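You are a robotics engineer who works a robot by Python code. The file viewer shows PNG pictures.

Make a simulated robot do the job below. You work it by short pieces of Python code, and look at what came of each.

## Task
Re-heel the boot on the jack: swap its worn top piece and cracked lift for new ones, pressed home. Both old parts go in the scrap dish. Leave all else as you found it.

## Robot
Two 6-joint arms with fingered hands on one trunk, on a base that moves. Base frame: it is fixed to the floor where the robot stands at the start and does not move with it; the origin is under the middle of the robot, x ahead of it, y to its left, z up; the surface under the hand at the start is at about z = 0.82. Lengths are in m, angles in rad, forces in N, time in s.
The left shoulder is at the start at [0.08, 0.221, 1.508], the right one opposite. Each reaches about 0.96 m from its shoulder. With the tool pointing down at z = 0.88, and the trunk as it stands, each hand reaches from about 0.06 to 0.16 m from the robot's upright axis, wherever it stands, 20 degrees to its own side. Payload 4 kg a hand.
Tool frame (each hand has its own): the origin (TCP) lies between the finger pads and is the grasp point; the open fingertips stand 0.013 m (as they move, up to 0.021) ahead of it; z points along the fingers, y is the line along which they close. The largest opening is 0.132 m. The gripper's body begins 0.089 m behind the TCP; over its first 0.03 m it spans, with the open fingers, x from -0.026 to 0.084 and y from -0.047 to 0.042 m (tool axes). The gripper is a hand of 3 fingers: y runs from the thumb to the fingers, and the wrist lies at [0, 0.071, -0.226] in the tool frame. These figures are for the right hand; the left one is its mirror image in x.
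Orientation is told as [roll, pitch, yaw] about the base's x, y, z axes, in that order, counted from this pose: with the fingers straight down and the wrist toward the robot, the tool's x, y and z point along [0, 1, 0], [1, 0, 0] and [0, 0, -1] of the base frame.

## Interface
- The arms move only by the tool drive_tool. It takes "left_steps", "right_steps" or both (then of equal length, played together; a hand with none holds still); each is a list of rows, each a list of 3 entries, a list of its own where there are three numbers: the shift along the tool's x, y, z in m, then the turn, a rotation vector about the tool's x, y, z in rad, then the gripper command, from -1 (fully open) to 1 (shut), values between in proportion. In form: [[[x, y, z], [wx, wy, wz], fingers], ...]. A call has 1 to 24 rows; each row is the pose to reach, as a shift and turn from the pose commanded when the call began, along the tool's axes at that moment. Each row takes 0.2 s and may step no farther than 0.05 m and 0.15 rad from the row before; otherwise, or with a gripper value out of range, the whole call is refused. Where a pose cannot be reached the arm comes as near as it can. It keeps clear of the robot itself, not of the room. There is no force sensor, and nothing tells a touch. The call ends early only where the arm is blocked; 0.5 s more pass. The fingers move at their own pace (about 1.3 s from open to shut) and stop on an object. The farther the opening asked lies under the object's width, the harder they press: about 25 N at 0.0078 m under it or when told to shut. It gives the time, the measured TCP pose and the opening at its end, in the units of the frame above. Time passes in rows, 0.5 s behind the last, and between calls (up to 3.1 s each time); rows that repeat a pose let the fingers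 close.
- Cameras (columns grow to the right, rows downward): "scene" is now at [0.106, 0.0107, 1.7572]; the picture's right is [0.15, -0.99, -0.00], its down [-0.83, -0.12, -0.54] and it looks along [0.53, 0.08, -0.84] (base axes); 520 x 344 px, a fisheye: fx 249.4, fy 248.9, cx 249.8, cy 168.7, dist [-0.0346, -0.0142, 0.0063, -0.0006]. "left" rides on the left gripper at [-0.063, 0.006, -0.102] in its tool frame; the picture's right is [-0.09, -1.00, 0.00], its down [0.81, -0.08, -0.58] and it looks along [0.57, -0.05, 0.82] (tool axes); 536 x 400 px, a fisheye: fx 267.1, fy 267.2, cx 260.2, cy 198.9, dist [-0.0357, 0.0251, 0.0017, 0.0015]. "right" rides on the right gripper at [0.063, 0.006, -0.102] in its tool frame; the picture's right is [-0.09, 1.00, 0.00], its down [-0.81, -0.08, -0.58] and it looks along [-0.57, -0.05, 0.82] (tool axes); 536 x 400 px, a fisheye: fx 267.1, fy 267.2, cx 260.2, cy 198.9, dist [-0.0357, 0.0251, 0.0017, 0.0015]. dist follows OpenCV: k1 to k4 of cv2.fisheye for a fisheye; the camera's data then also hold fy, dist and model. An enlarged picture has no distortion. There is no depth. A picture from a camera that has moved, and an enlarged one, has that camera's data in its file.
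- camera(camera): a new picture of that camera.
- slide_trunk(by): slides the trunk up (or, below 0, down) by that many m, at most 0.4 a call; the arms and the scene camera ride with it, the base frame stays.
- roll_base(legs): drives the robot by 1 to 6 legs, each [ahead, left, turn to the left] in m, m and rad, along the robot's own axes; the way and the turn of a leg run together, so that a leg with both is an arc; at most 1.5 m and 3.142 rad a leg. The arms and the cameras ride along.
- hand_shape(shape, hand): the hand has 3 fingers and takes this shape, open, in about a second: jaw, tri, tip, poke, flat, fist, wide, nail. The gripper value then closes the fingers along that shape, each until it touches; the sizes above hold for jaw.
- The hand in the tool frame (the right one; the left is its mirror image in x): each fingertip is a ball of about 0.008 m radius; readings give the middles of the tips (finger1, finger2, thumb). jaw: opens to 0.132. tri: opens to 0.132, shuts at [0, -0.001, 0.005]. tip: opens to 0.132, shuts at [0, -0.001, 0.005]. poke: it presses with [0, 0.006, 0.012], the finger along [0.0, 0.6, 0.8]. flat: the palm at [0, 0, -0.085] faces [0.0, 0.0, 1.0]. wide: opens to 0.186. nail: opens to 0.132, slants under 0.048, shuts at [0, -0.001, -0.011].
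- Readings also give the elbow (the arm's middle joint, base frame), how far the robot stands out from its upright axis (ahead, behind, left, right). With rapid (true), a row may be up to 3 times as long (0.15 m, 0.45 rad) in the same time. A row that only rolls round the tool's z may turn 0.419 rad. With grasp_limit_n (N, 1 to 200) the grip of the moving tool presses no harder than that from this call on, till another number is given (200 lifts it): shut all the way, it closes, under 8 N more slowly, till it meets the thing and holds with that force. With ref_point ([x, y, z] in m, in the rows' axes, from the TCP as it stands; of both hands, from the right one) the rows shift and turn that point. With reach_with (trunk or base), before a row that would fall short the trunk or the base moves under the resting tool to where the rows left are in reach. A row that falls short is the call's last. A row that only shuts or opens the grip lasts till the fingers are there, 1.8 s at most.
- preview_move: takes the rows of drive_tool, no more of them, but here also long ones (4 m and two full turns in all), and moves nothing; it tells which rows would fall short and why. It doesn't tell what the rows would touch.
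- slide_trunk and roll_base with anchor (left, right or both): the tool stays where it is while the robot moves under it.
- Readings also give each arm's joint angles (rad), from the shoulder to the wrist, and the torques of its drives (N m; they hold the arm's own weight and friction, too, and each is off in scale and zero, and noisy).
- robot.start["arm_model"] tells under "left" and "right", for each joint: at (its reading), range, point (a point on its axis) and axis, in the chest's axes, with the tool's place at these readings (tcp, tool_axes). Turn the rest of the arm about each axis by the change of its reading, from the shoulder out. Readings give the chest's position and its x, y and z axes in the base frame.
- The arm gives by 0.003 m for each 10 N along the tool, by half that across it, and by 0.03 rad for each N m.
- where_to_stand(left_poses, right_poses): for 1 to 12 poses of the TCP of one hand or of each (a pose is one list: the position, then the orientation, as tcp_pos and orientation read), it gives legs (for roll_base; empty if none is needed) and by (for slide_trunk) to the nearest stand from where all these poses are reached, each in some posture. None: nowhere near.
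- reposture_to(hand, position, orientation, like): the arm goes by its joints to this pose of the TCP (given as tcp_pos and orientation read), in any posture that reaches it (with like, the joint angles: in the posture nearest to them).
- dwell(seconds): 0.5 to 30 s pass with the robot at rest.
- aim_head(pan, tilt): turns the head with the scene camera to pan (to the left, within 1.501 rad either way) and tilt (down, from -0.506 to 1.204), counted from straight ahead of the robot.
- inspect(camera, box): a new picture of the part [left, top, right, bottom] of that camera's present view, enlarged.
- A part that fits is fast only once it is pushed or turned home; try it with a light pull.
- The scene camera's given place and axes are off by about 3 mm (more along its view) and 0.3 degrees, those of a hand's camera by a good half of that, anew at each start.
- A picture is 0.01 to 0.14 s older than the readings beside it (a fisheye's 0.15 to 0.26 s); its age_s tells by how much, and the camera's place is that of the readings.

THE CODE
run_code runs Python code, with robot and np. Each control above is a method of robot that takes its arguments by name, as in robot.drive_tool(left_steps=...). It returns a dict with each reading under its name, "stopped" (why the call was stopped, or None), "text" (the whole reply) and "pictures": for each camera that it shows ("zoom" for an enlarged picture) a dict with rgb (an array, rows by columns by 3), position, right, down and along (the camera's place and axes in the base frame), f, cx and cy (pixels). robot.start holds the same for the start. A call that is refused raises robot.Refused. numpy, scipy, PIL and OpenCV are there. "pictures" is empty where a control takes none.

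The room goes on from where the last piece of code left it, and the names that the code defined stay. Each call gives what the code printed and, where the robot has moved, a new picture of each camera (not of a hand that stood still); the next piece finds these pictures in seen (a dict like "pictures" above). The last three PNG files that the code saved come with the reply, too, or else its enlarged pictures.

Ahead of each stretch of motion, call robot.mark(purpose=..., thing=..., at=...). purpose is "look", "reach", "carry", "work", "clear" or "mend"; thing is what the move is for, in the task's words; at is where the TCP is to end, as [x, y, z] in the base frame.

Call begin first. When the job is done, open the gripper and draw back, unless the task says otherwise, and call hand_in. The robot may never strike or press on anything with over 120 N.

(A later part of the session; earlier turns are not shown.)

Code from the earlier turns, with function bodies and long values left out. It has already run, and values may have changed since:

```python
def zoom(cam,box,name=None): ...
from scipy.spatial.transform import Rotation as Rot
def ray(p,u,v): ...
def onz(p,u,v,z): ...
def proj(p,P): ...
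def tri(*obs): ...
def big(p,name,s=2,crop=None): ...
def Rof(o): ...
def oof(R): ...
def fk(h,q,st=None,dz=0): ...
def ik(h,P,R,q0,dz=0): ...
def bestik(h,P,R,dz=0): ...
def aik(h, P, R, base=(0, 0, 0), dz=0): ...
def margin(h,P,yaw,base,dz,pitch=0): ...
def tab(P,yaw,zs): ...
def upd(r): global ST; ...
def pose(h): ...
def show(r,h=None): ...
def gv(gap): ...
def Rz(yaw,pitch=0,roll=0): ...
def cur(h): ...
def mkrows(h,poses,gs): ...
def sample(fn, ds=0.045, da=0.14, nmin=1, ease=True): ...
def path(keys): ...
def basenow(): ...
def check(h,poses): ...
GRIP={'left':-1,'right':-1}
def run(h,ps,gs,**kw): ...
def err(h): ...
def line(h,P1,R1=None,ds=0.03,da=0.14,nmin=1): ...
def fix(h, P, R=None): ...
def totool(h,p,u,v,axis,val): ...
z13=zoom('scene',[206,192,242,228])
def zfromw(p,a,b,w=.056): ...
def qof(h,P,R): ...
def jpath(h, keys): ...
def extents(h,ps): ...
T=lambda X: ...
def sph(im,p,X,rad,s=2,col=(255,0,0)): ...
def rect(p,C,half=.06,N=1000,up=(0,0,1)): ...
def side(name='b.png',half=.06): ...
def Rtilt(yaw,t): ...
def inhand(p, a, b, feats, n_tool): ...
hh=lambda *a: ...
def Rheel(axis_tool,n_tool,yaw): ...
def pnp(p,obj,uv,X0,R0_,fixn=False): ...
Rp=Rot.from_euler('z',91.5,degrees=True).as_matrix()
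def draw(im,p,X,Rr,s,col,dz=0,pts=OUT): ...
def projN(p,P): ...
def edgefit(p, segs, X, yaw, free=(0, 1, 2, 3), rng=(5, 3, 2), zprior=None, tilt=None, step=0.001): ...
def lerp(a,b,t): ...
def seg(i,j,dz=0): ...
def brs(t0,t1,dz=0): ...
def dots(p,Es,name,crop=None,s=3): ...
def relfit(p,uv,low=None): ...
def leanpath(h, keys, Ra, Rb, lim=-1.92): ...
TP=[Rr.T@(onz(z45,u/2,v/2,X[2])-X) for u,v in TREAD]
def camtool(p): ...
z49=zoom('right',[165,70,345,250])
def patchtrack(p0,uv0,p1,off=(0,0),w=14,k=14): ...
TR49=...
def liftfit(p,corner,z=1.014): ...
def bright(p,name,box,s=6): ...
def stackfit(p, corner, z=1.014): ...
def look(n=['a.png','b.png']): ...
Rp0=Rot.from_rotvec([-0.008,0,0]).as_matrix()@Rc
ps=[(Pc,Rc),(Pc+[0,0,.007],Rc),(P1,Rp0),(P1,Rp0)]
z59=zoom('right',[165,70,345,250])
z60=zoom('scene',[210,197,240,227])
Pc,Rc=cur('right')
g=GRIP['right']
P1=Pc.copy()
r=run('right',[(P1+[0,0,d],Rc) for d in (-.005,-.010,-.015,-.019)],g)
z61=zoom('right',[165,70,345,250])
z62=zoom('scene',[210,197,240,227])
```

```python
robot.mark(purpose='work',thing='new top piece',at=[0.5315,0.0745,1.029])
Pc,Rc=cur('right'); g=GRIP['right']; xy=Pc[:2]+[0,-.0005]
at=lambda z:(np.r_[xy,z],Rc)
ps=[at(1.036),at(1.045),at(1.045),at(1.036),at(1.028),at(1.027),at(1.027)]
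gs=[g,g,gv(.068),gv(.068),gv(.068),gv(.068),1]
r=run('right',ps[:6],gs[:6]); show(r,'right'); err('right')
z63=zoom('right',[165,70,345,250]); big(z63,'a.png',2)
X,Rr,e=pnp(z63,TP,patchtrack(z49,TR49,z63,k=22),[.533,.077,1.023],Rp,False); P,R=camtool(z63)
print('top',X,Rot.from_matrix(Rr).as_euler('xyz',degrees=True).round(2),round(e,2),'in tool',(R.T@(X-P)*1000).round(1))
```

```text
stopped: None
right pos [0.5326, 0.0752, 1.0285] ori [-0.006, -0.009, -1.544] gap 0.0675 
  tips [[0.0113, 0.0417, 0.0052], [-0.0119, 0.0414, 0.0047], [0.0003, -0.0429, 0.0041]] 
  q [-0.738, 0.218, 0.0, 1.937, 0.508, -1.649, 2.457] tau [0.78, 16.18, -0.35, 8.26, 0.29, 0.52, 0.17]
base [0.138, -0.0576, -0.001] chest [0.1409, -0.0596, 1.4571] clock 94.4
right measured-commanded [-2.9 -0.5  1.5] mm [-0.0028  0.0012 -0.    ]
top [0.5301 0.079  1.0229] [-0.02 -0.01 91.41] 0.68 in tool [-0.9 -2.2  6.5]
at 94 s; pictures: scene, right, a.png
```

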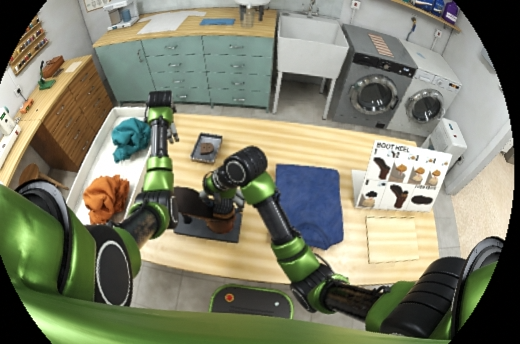

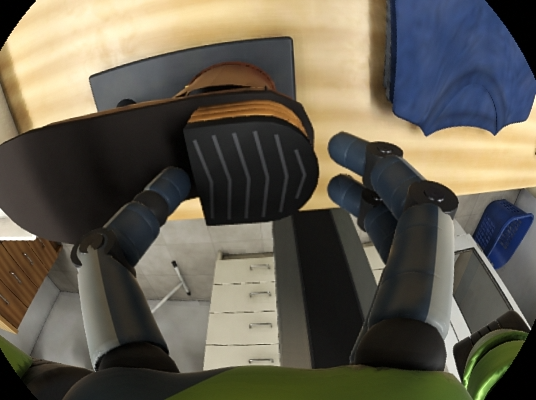

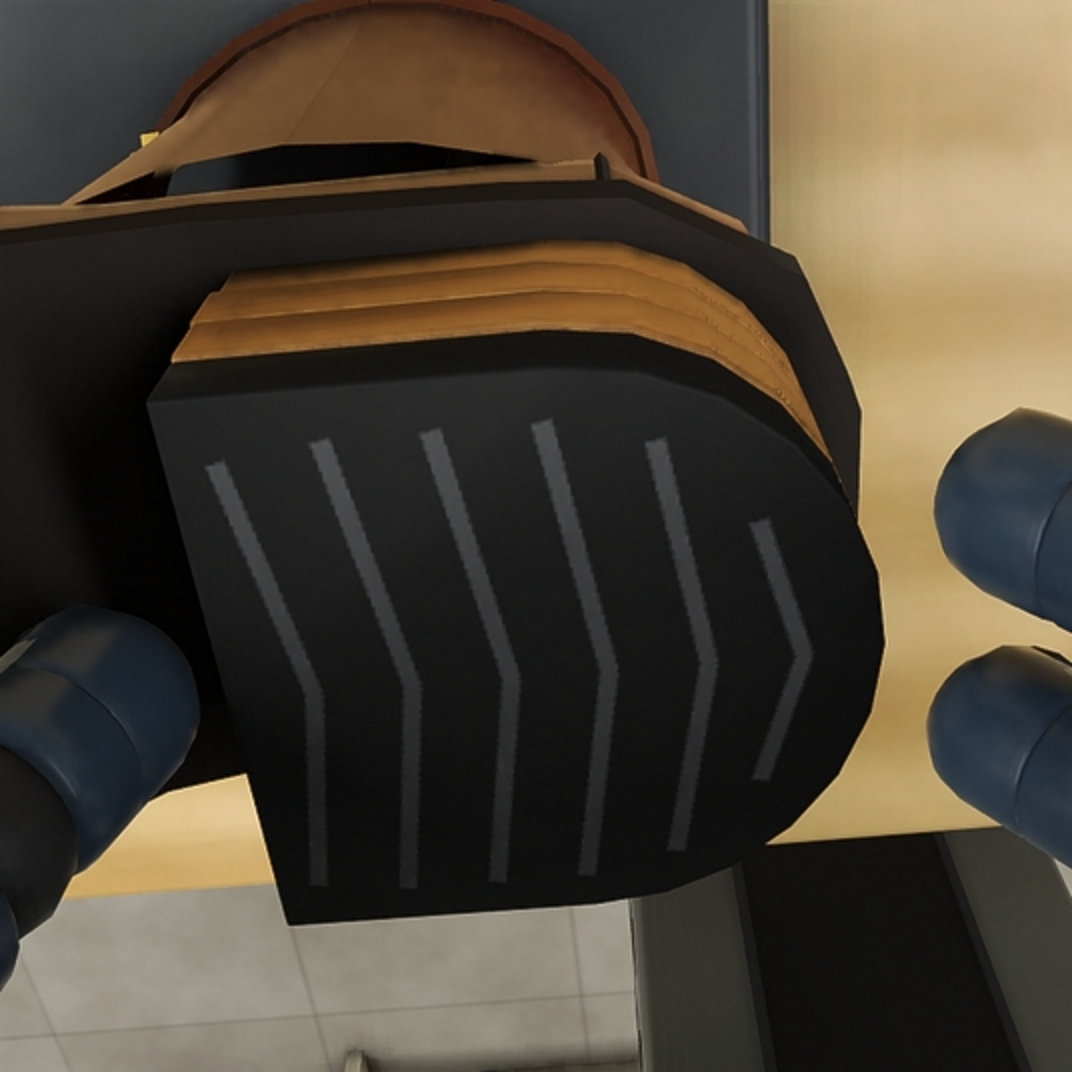

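```python
Pc,Rc=cur('right'); P1=Pc+[0,.001,0]
r=run('right',[(P1,Rc),(P1,Rc),(P1+[0,0,.002],Rc),(P1+[0,0,.0045],Rc)],[gv(.066),1,1,1],grasp_limit_n=6); show(r,'right'); err('right')
z64=zoom('right',[165,70,345,250]); big(z64,'a.png',2)
z65=zoom('scene',[210,197,240,227]); bright(z65,'b.png',(140,200,370,330),5)
X,Rr,e=pnp(z64,TP,patchtrack(z49,TR49,z64,k=22),[.533,.077,1.023],Rp,False); P,R=camtool(z64)
print('top',X,Rot.from_matrix(Rr).as_euler('xyz',degrees=True).round(2),round(e,2),'in tool',(R.T@(X-P)*1000).round(1))
```

```text
stopped: None
right pos [0.5329, 0.0767, 1.0315] ori [-0.006, -0.009, -1.544] gap 0.0537 
  tips [[0.0117, 0.0339, 0.0051], [-0.0119, 0.0335, 0.0046], [0.0007, -0.0374, 0.0038]] 
  q [-0.74, 0.222, 0.0, 1.939, 0.508, -1.655, 2.461] tau [0.99, 21.87, -0.68, 11.22, 0.23, 0.58, 0.23]
base [0.138, -0.0575, -0.001] chest [0.1426, -0.0582, 1.4576] clock 96.0
right measured-commanded [-2.6  0.   0. ] mm [-0.0028  0.0012 -0.    ]
top [0.5311 0.0773 1.0245] [ 0.09  0.01 91.56] 0.6 in tool [-1.1 -0.9  6. ]
at 96 s; pictures: scene, right, a.png, b.png
```

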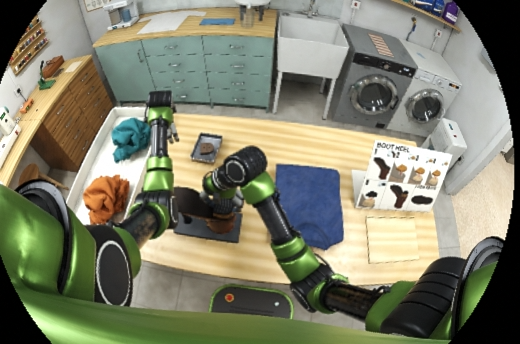

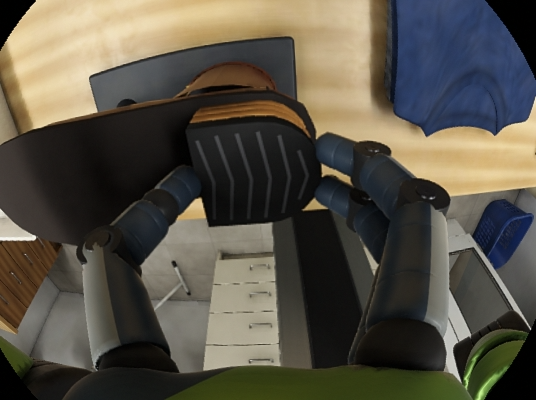

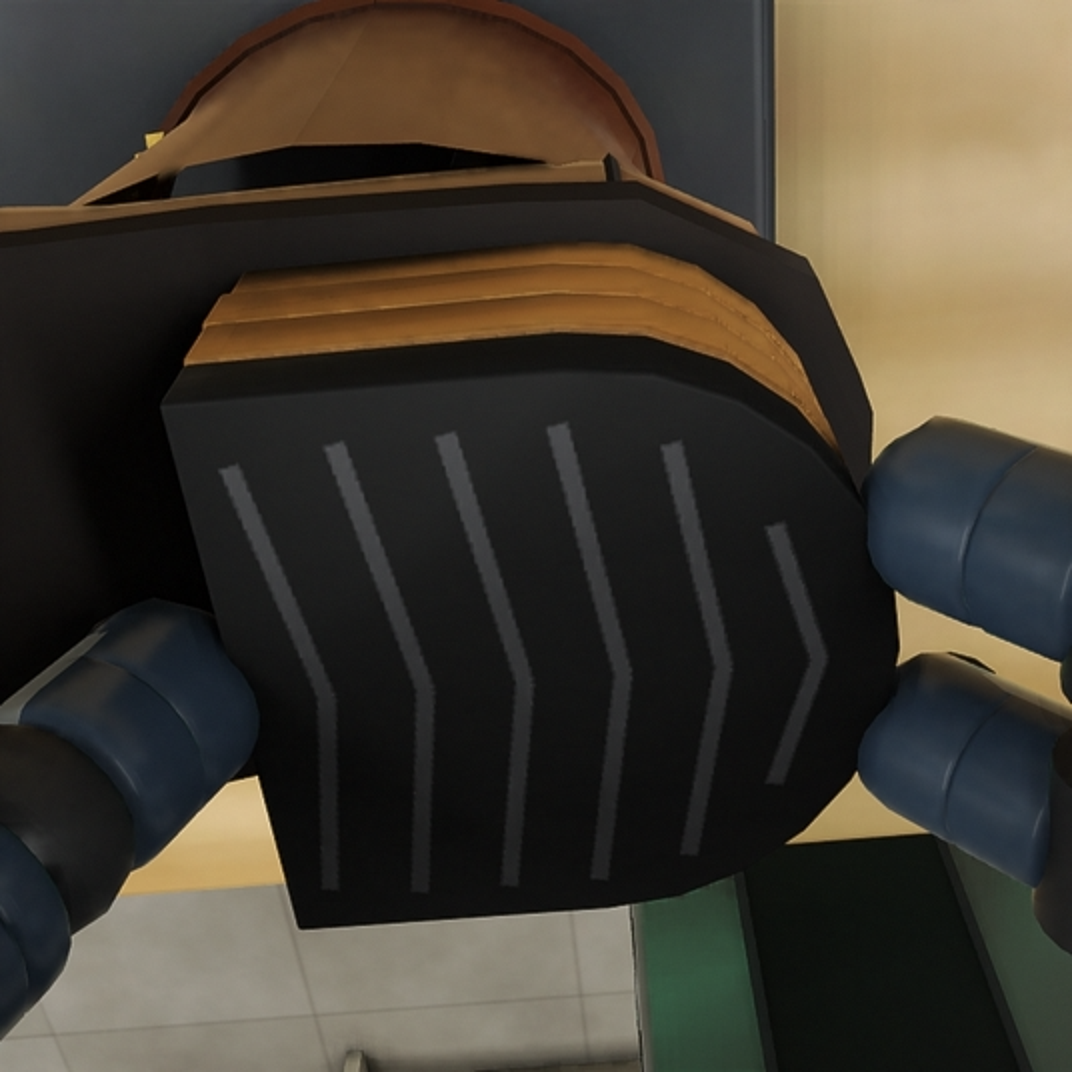

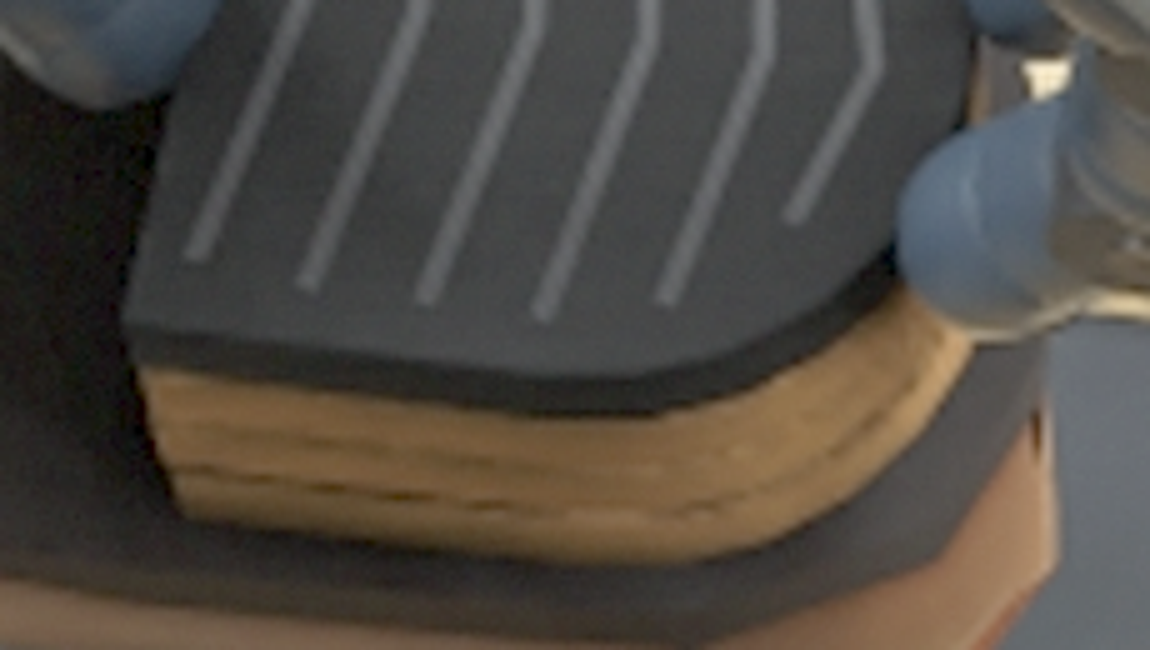

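```python
robot.mark(purpose='clear',thing='new top piece',at=[0.60,-0.12,1.07])
Pc,Rc=cur('right'); P1=Pc+[0,0,-.003]
ps=[(P1,Rc),(P1,Rc),(P1+[0,0,.012],Rc),(P1+[0,0,.03],Rc)]
r=run('right',ps,[1,gv(.074),gv(.074),gv(.085)],grasp_limit_n=200); show(r,'right')
z66=zoom('right',[180,60,330,210]); big(z66,'a.png',2)
```

```text
stopped: None
right pos [0.5328, 0.0768, 1.059] ori [-0.004, -0.008, -1.542] gap 0.0854 
  tips [[0.0116, 0.0505, 0.0061], [-0.0123, 0.0498, 0.0054], [0.0007, -0.0513, 0.0043]] 
  q [-0.74, 0.262, 0.0, 1.977, 0.511, -1.723, 2.499] tau [0.52, 18.17, -0.07, 8.0, 0.16, 0.4, 0.25]
base [0.138, -0.0575, -0.001] chest [0.1415, -0.0591, 1.4567] clock 98.1
at 98 s; pictures: scene, right, a.png
```

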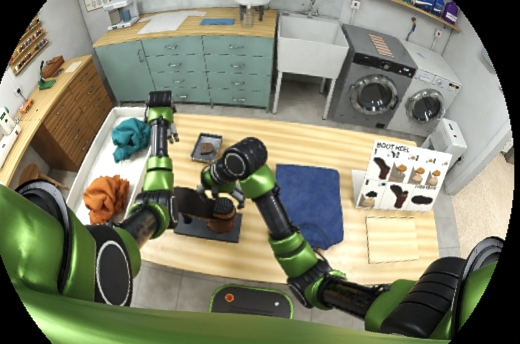

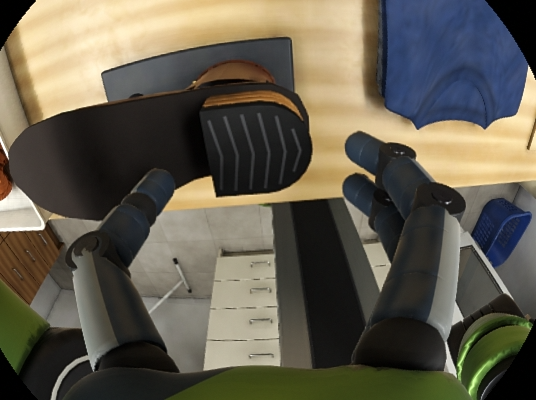

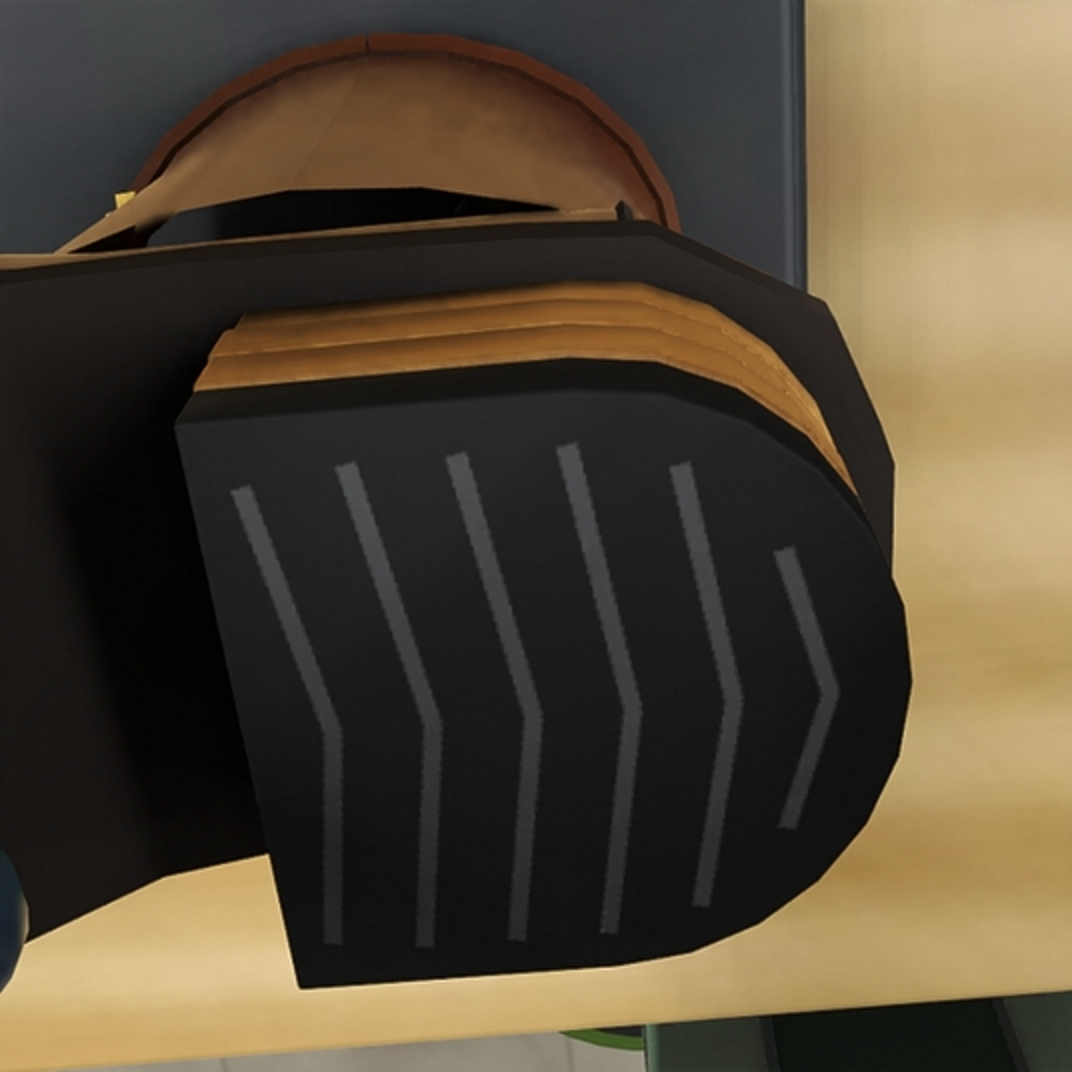

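```python
robot.mark(purpose='clear',thing='boot',at=[0.55,-0.15,1.08])
Pc,Rc=cur('right')
fn=path([(0,Pc,-88.4,0),(.35,[.54,.01,1.08],-97,0),(1,[.555,-.15,1.08],-125,-.08)])
ps=sample(fn); check('right',ps[-2:])
gs=list(np.linspace(gv(.085),-1,len(ps)+1)[1:])
r=run('right',ps,gs); show(r)
z67=zoom('scene',[206,192,242,228]); big(z67,'a.png',2)
z68=zoom('scene',[187,128,227,168]); big(z68,'b.png',1.5)
z69=zoom('scene',[60,90,460,290]); big(z69,'c.png',2)
for u,v in ((405,322),(347,582)): print(onz(z13,u/2,v/2,1.0135))
```

```text
[ 0.554 -0.137  1.08 ] [-0.29 -0.02  0.    2.41  0.43 -1.75  2.62] 0.391
[ 0.555 -0.15   1.08 ] [-0.25 -0.03  0.    2.42  0.42 -1.74  2.62] 0.396
stopped: None
left pos [0.8166, 0.3515, 0.9912] ori [-0.001, -0.003, -2.586] gap 0.065 
  tips [[-0.0117, 0.0402, 0.0053], [0.0118, 0.0397, 0.0049], [0.0002, -0.0405, 0.0039]] 
  q [0.278, 0.524, 0.0, 1.354, -0.188, -1.206, -2.857] tau [-0.87, 18.65, 1.39, 8.35, -0.24, 0.7, 0.35]
right pos [0.5531, -0.1508, 1.0834] ori [0.07, 0.045, -2.179] gap 0.132 
  tips [[0.0124, 0.0741, 0.0064], [-0.0124, 0.0737, 0.006], [0.0008, -0.075, 0.0045]] 
  q [-0.26, -0.042, 0.0, 2.433, 0.412, -1.73, 2.625] tau [-0.31, 9.38, -0.76, 7.56, 0.02, 0.45, 0.13]
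base [0.138, -0.0575, -0.001] chest [0.1409, -0.0592, 1.4579] clock 100.3
[0.5603 0.1038 1.0135]
[0.5054 0.1027 1.0135]
at 100 s; pictures: scene, right, a.png, b.png, c.png
```

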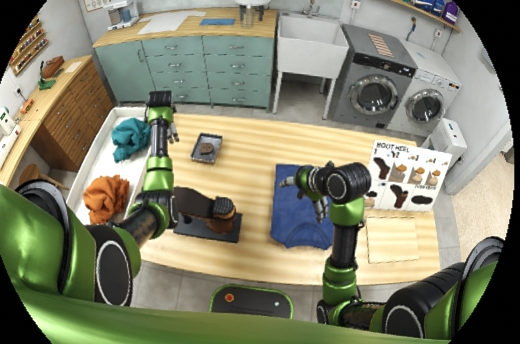

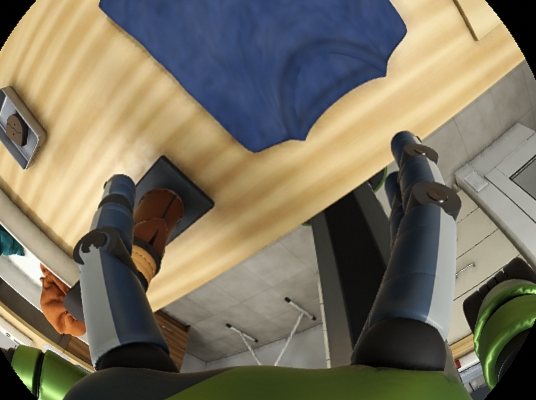

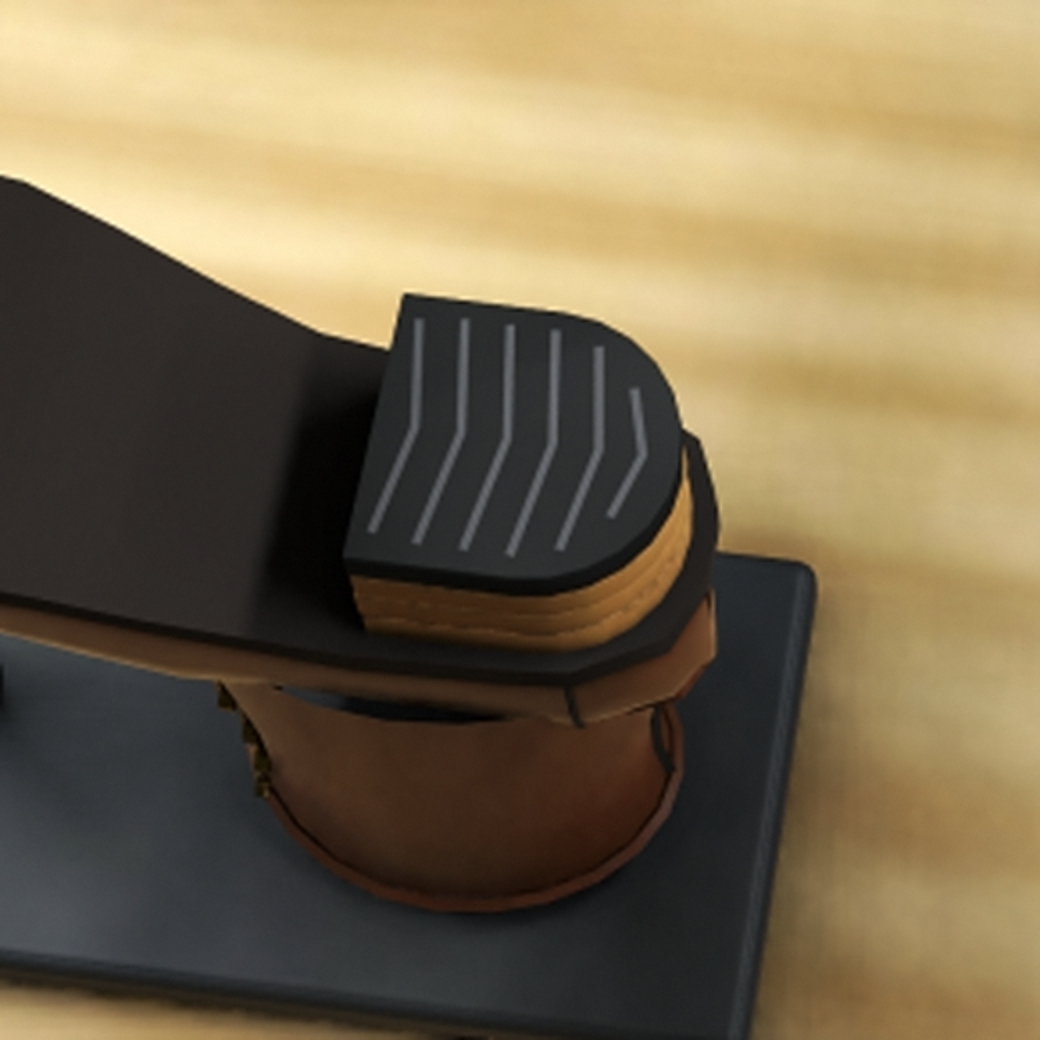

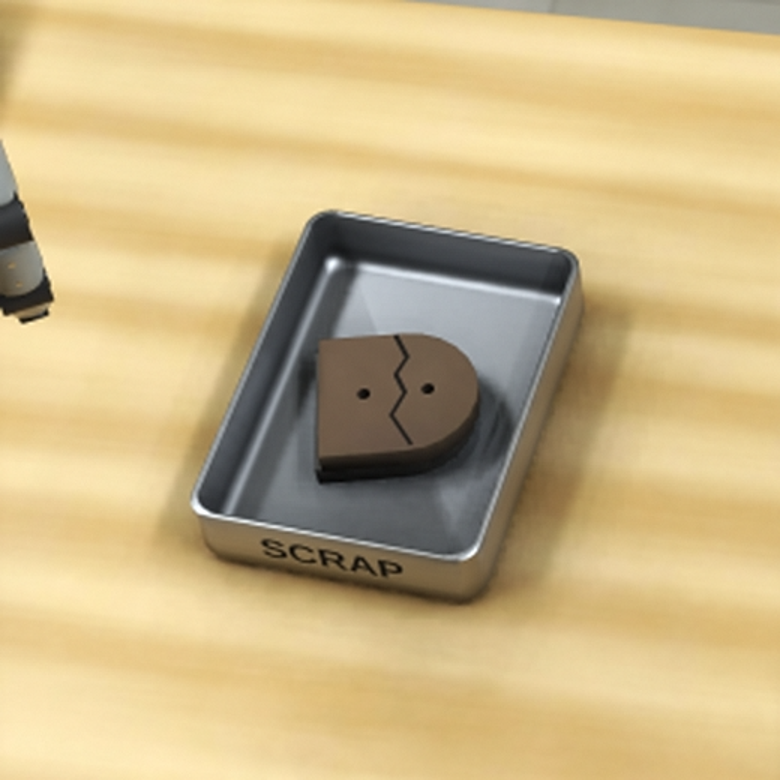

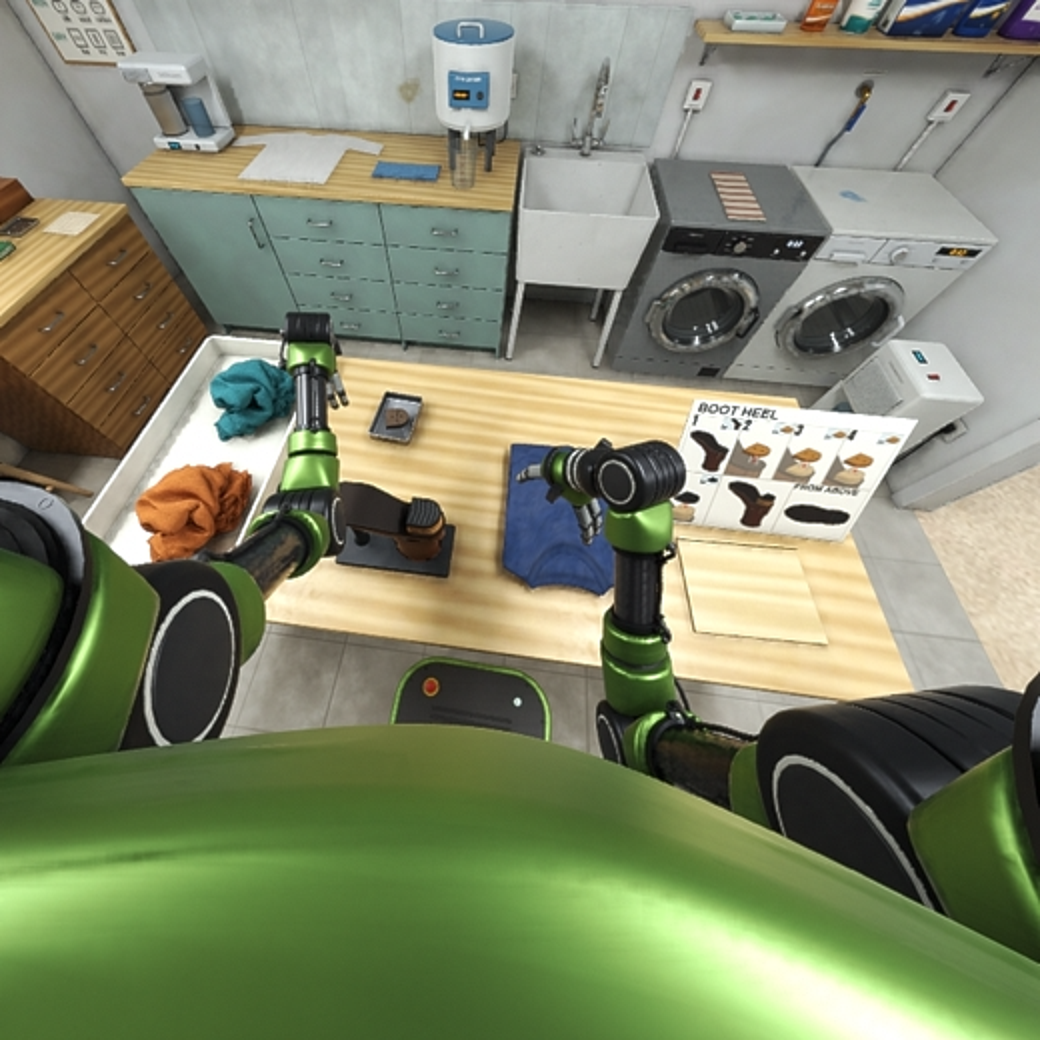

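```python
pr=robot.camera(camera='right')['pictures']['right']; uv=proj(pr,[.532,.05,1.005]); print(uv)
zz=zoom('right',[int(uv[0])-30,int(uv[1])-30,int(uv[0])+30,int(uv[1])+30]); V=rect(zz,[.532,.06,1.005],.04); bright(V,'a.png',(0,0,1000,1000),1)
```

```text
[140.1451 263.9866]
at 100 s; pictures: a.png
```

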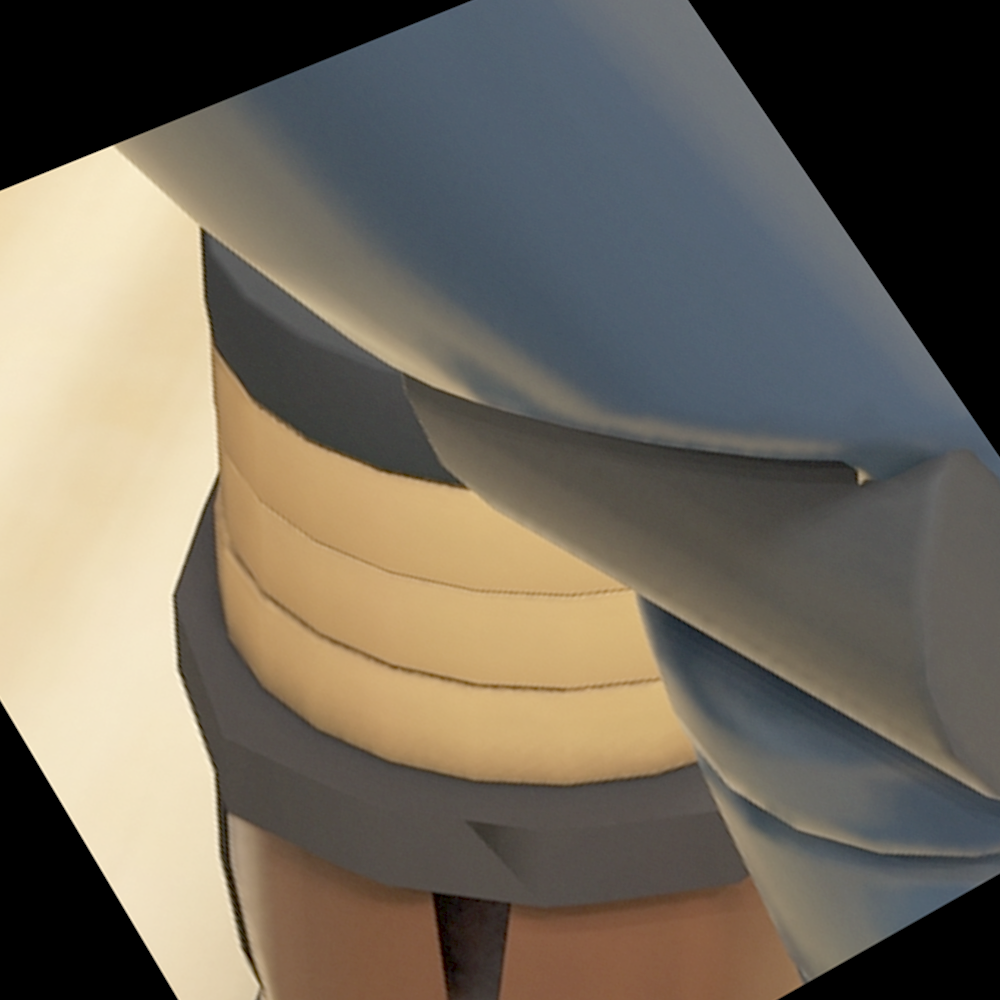

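Request:
hand_in()

```text
Handed in.
```

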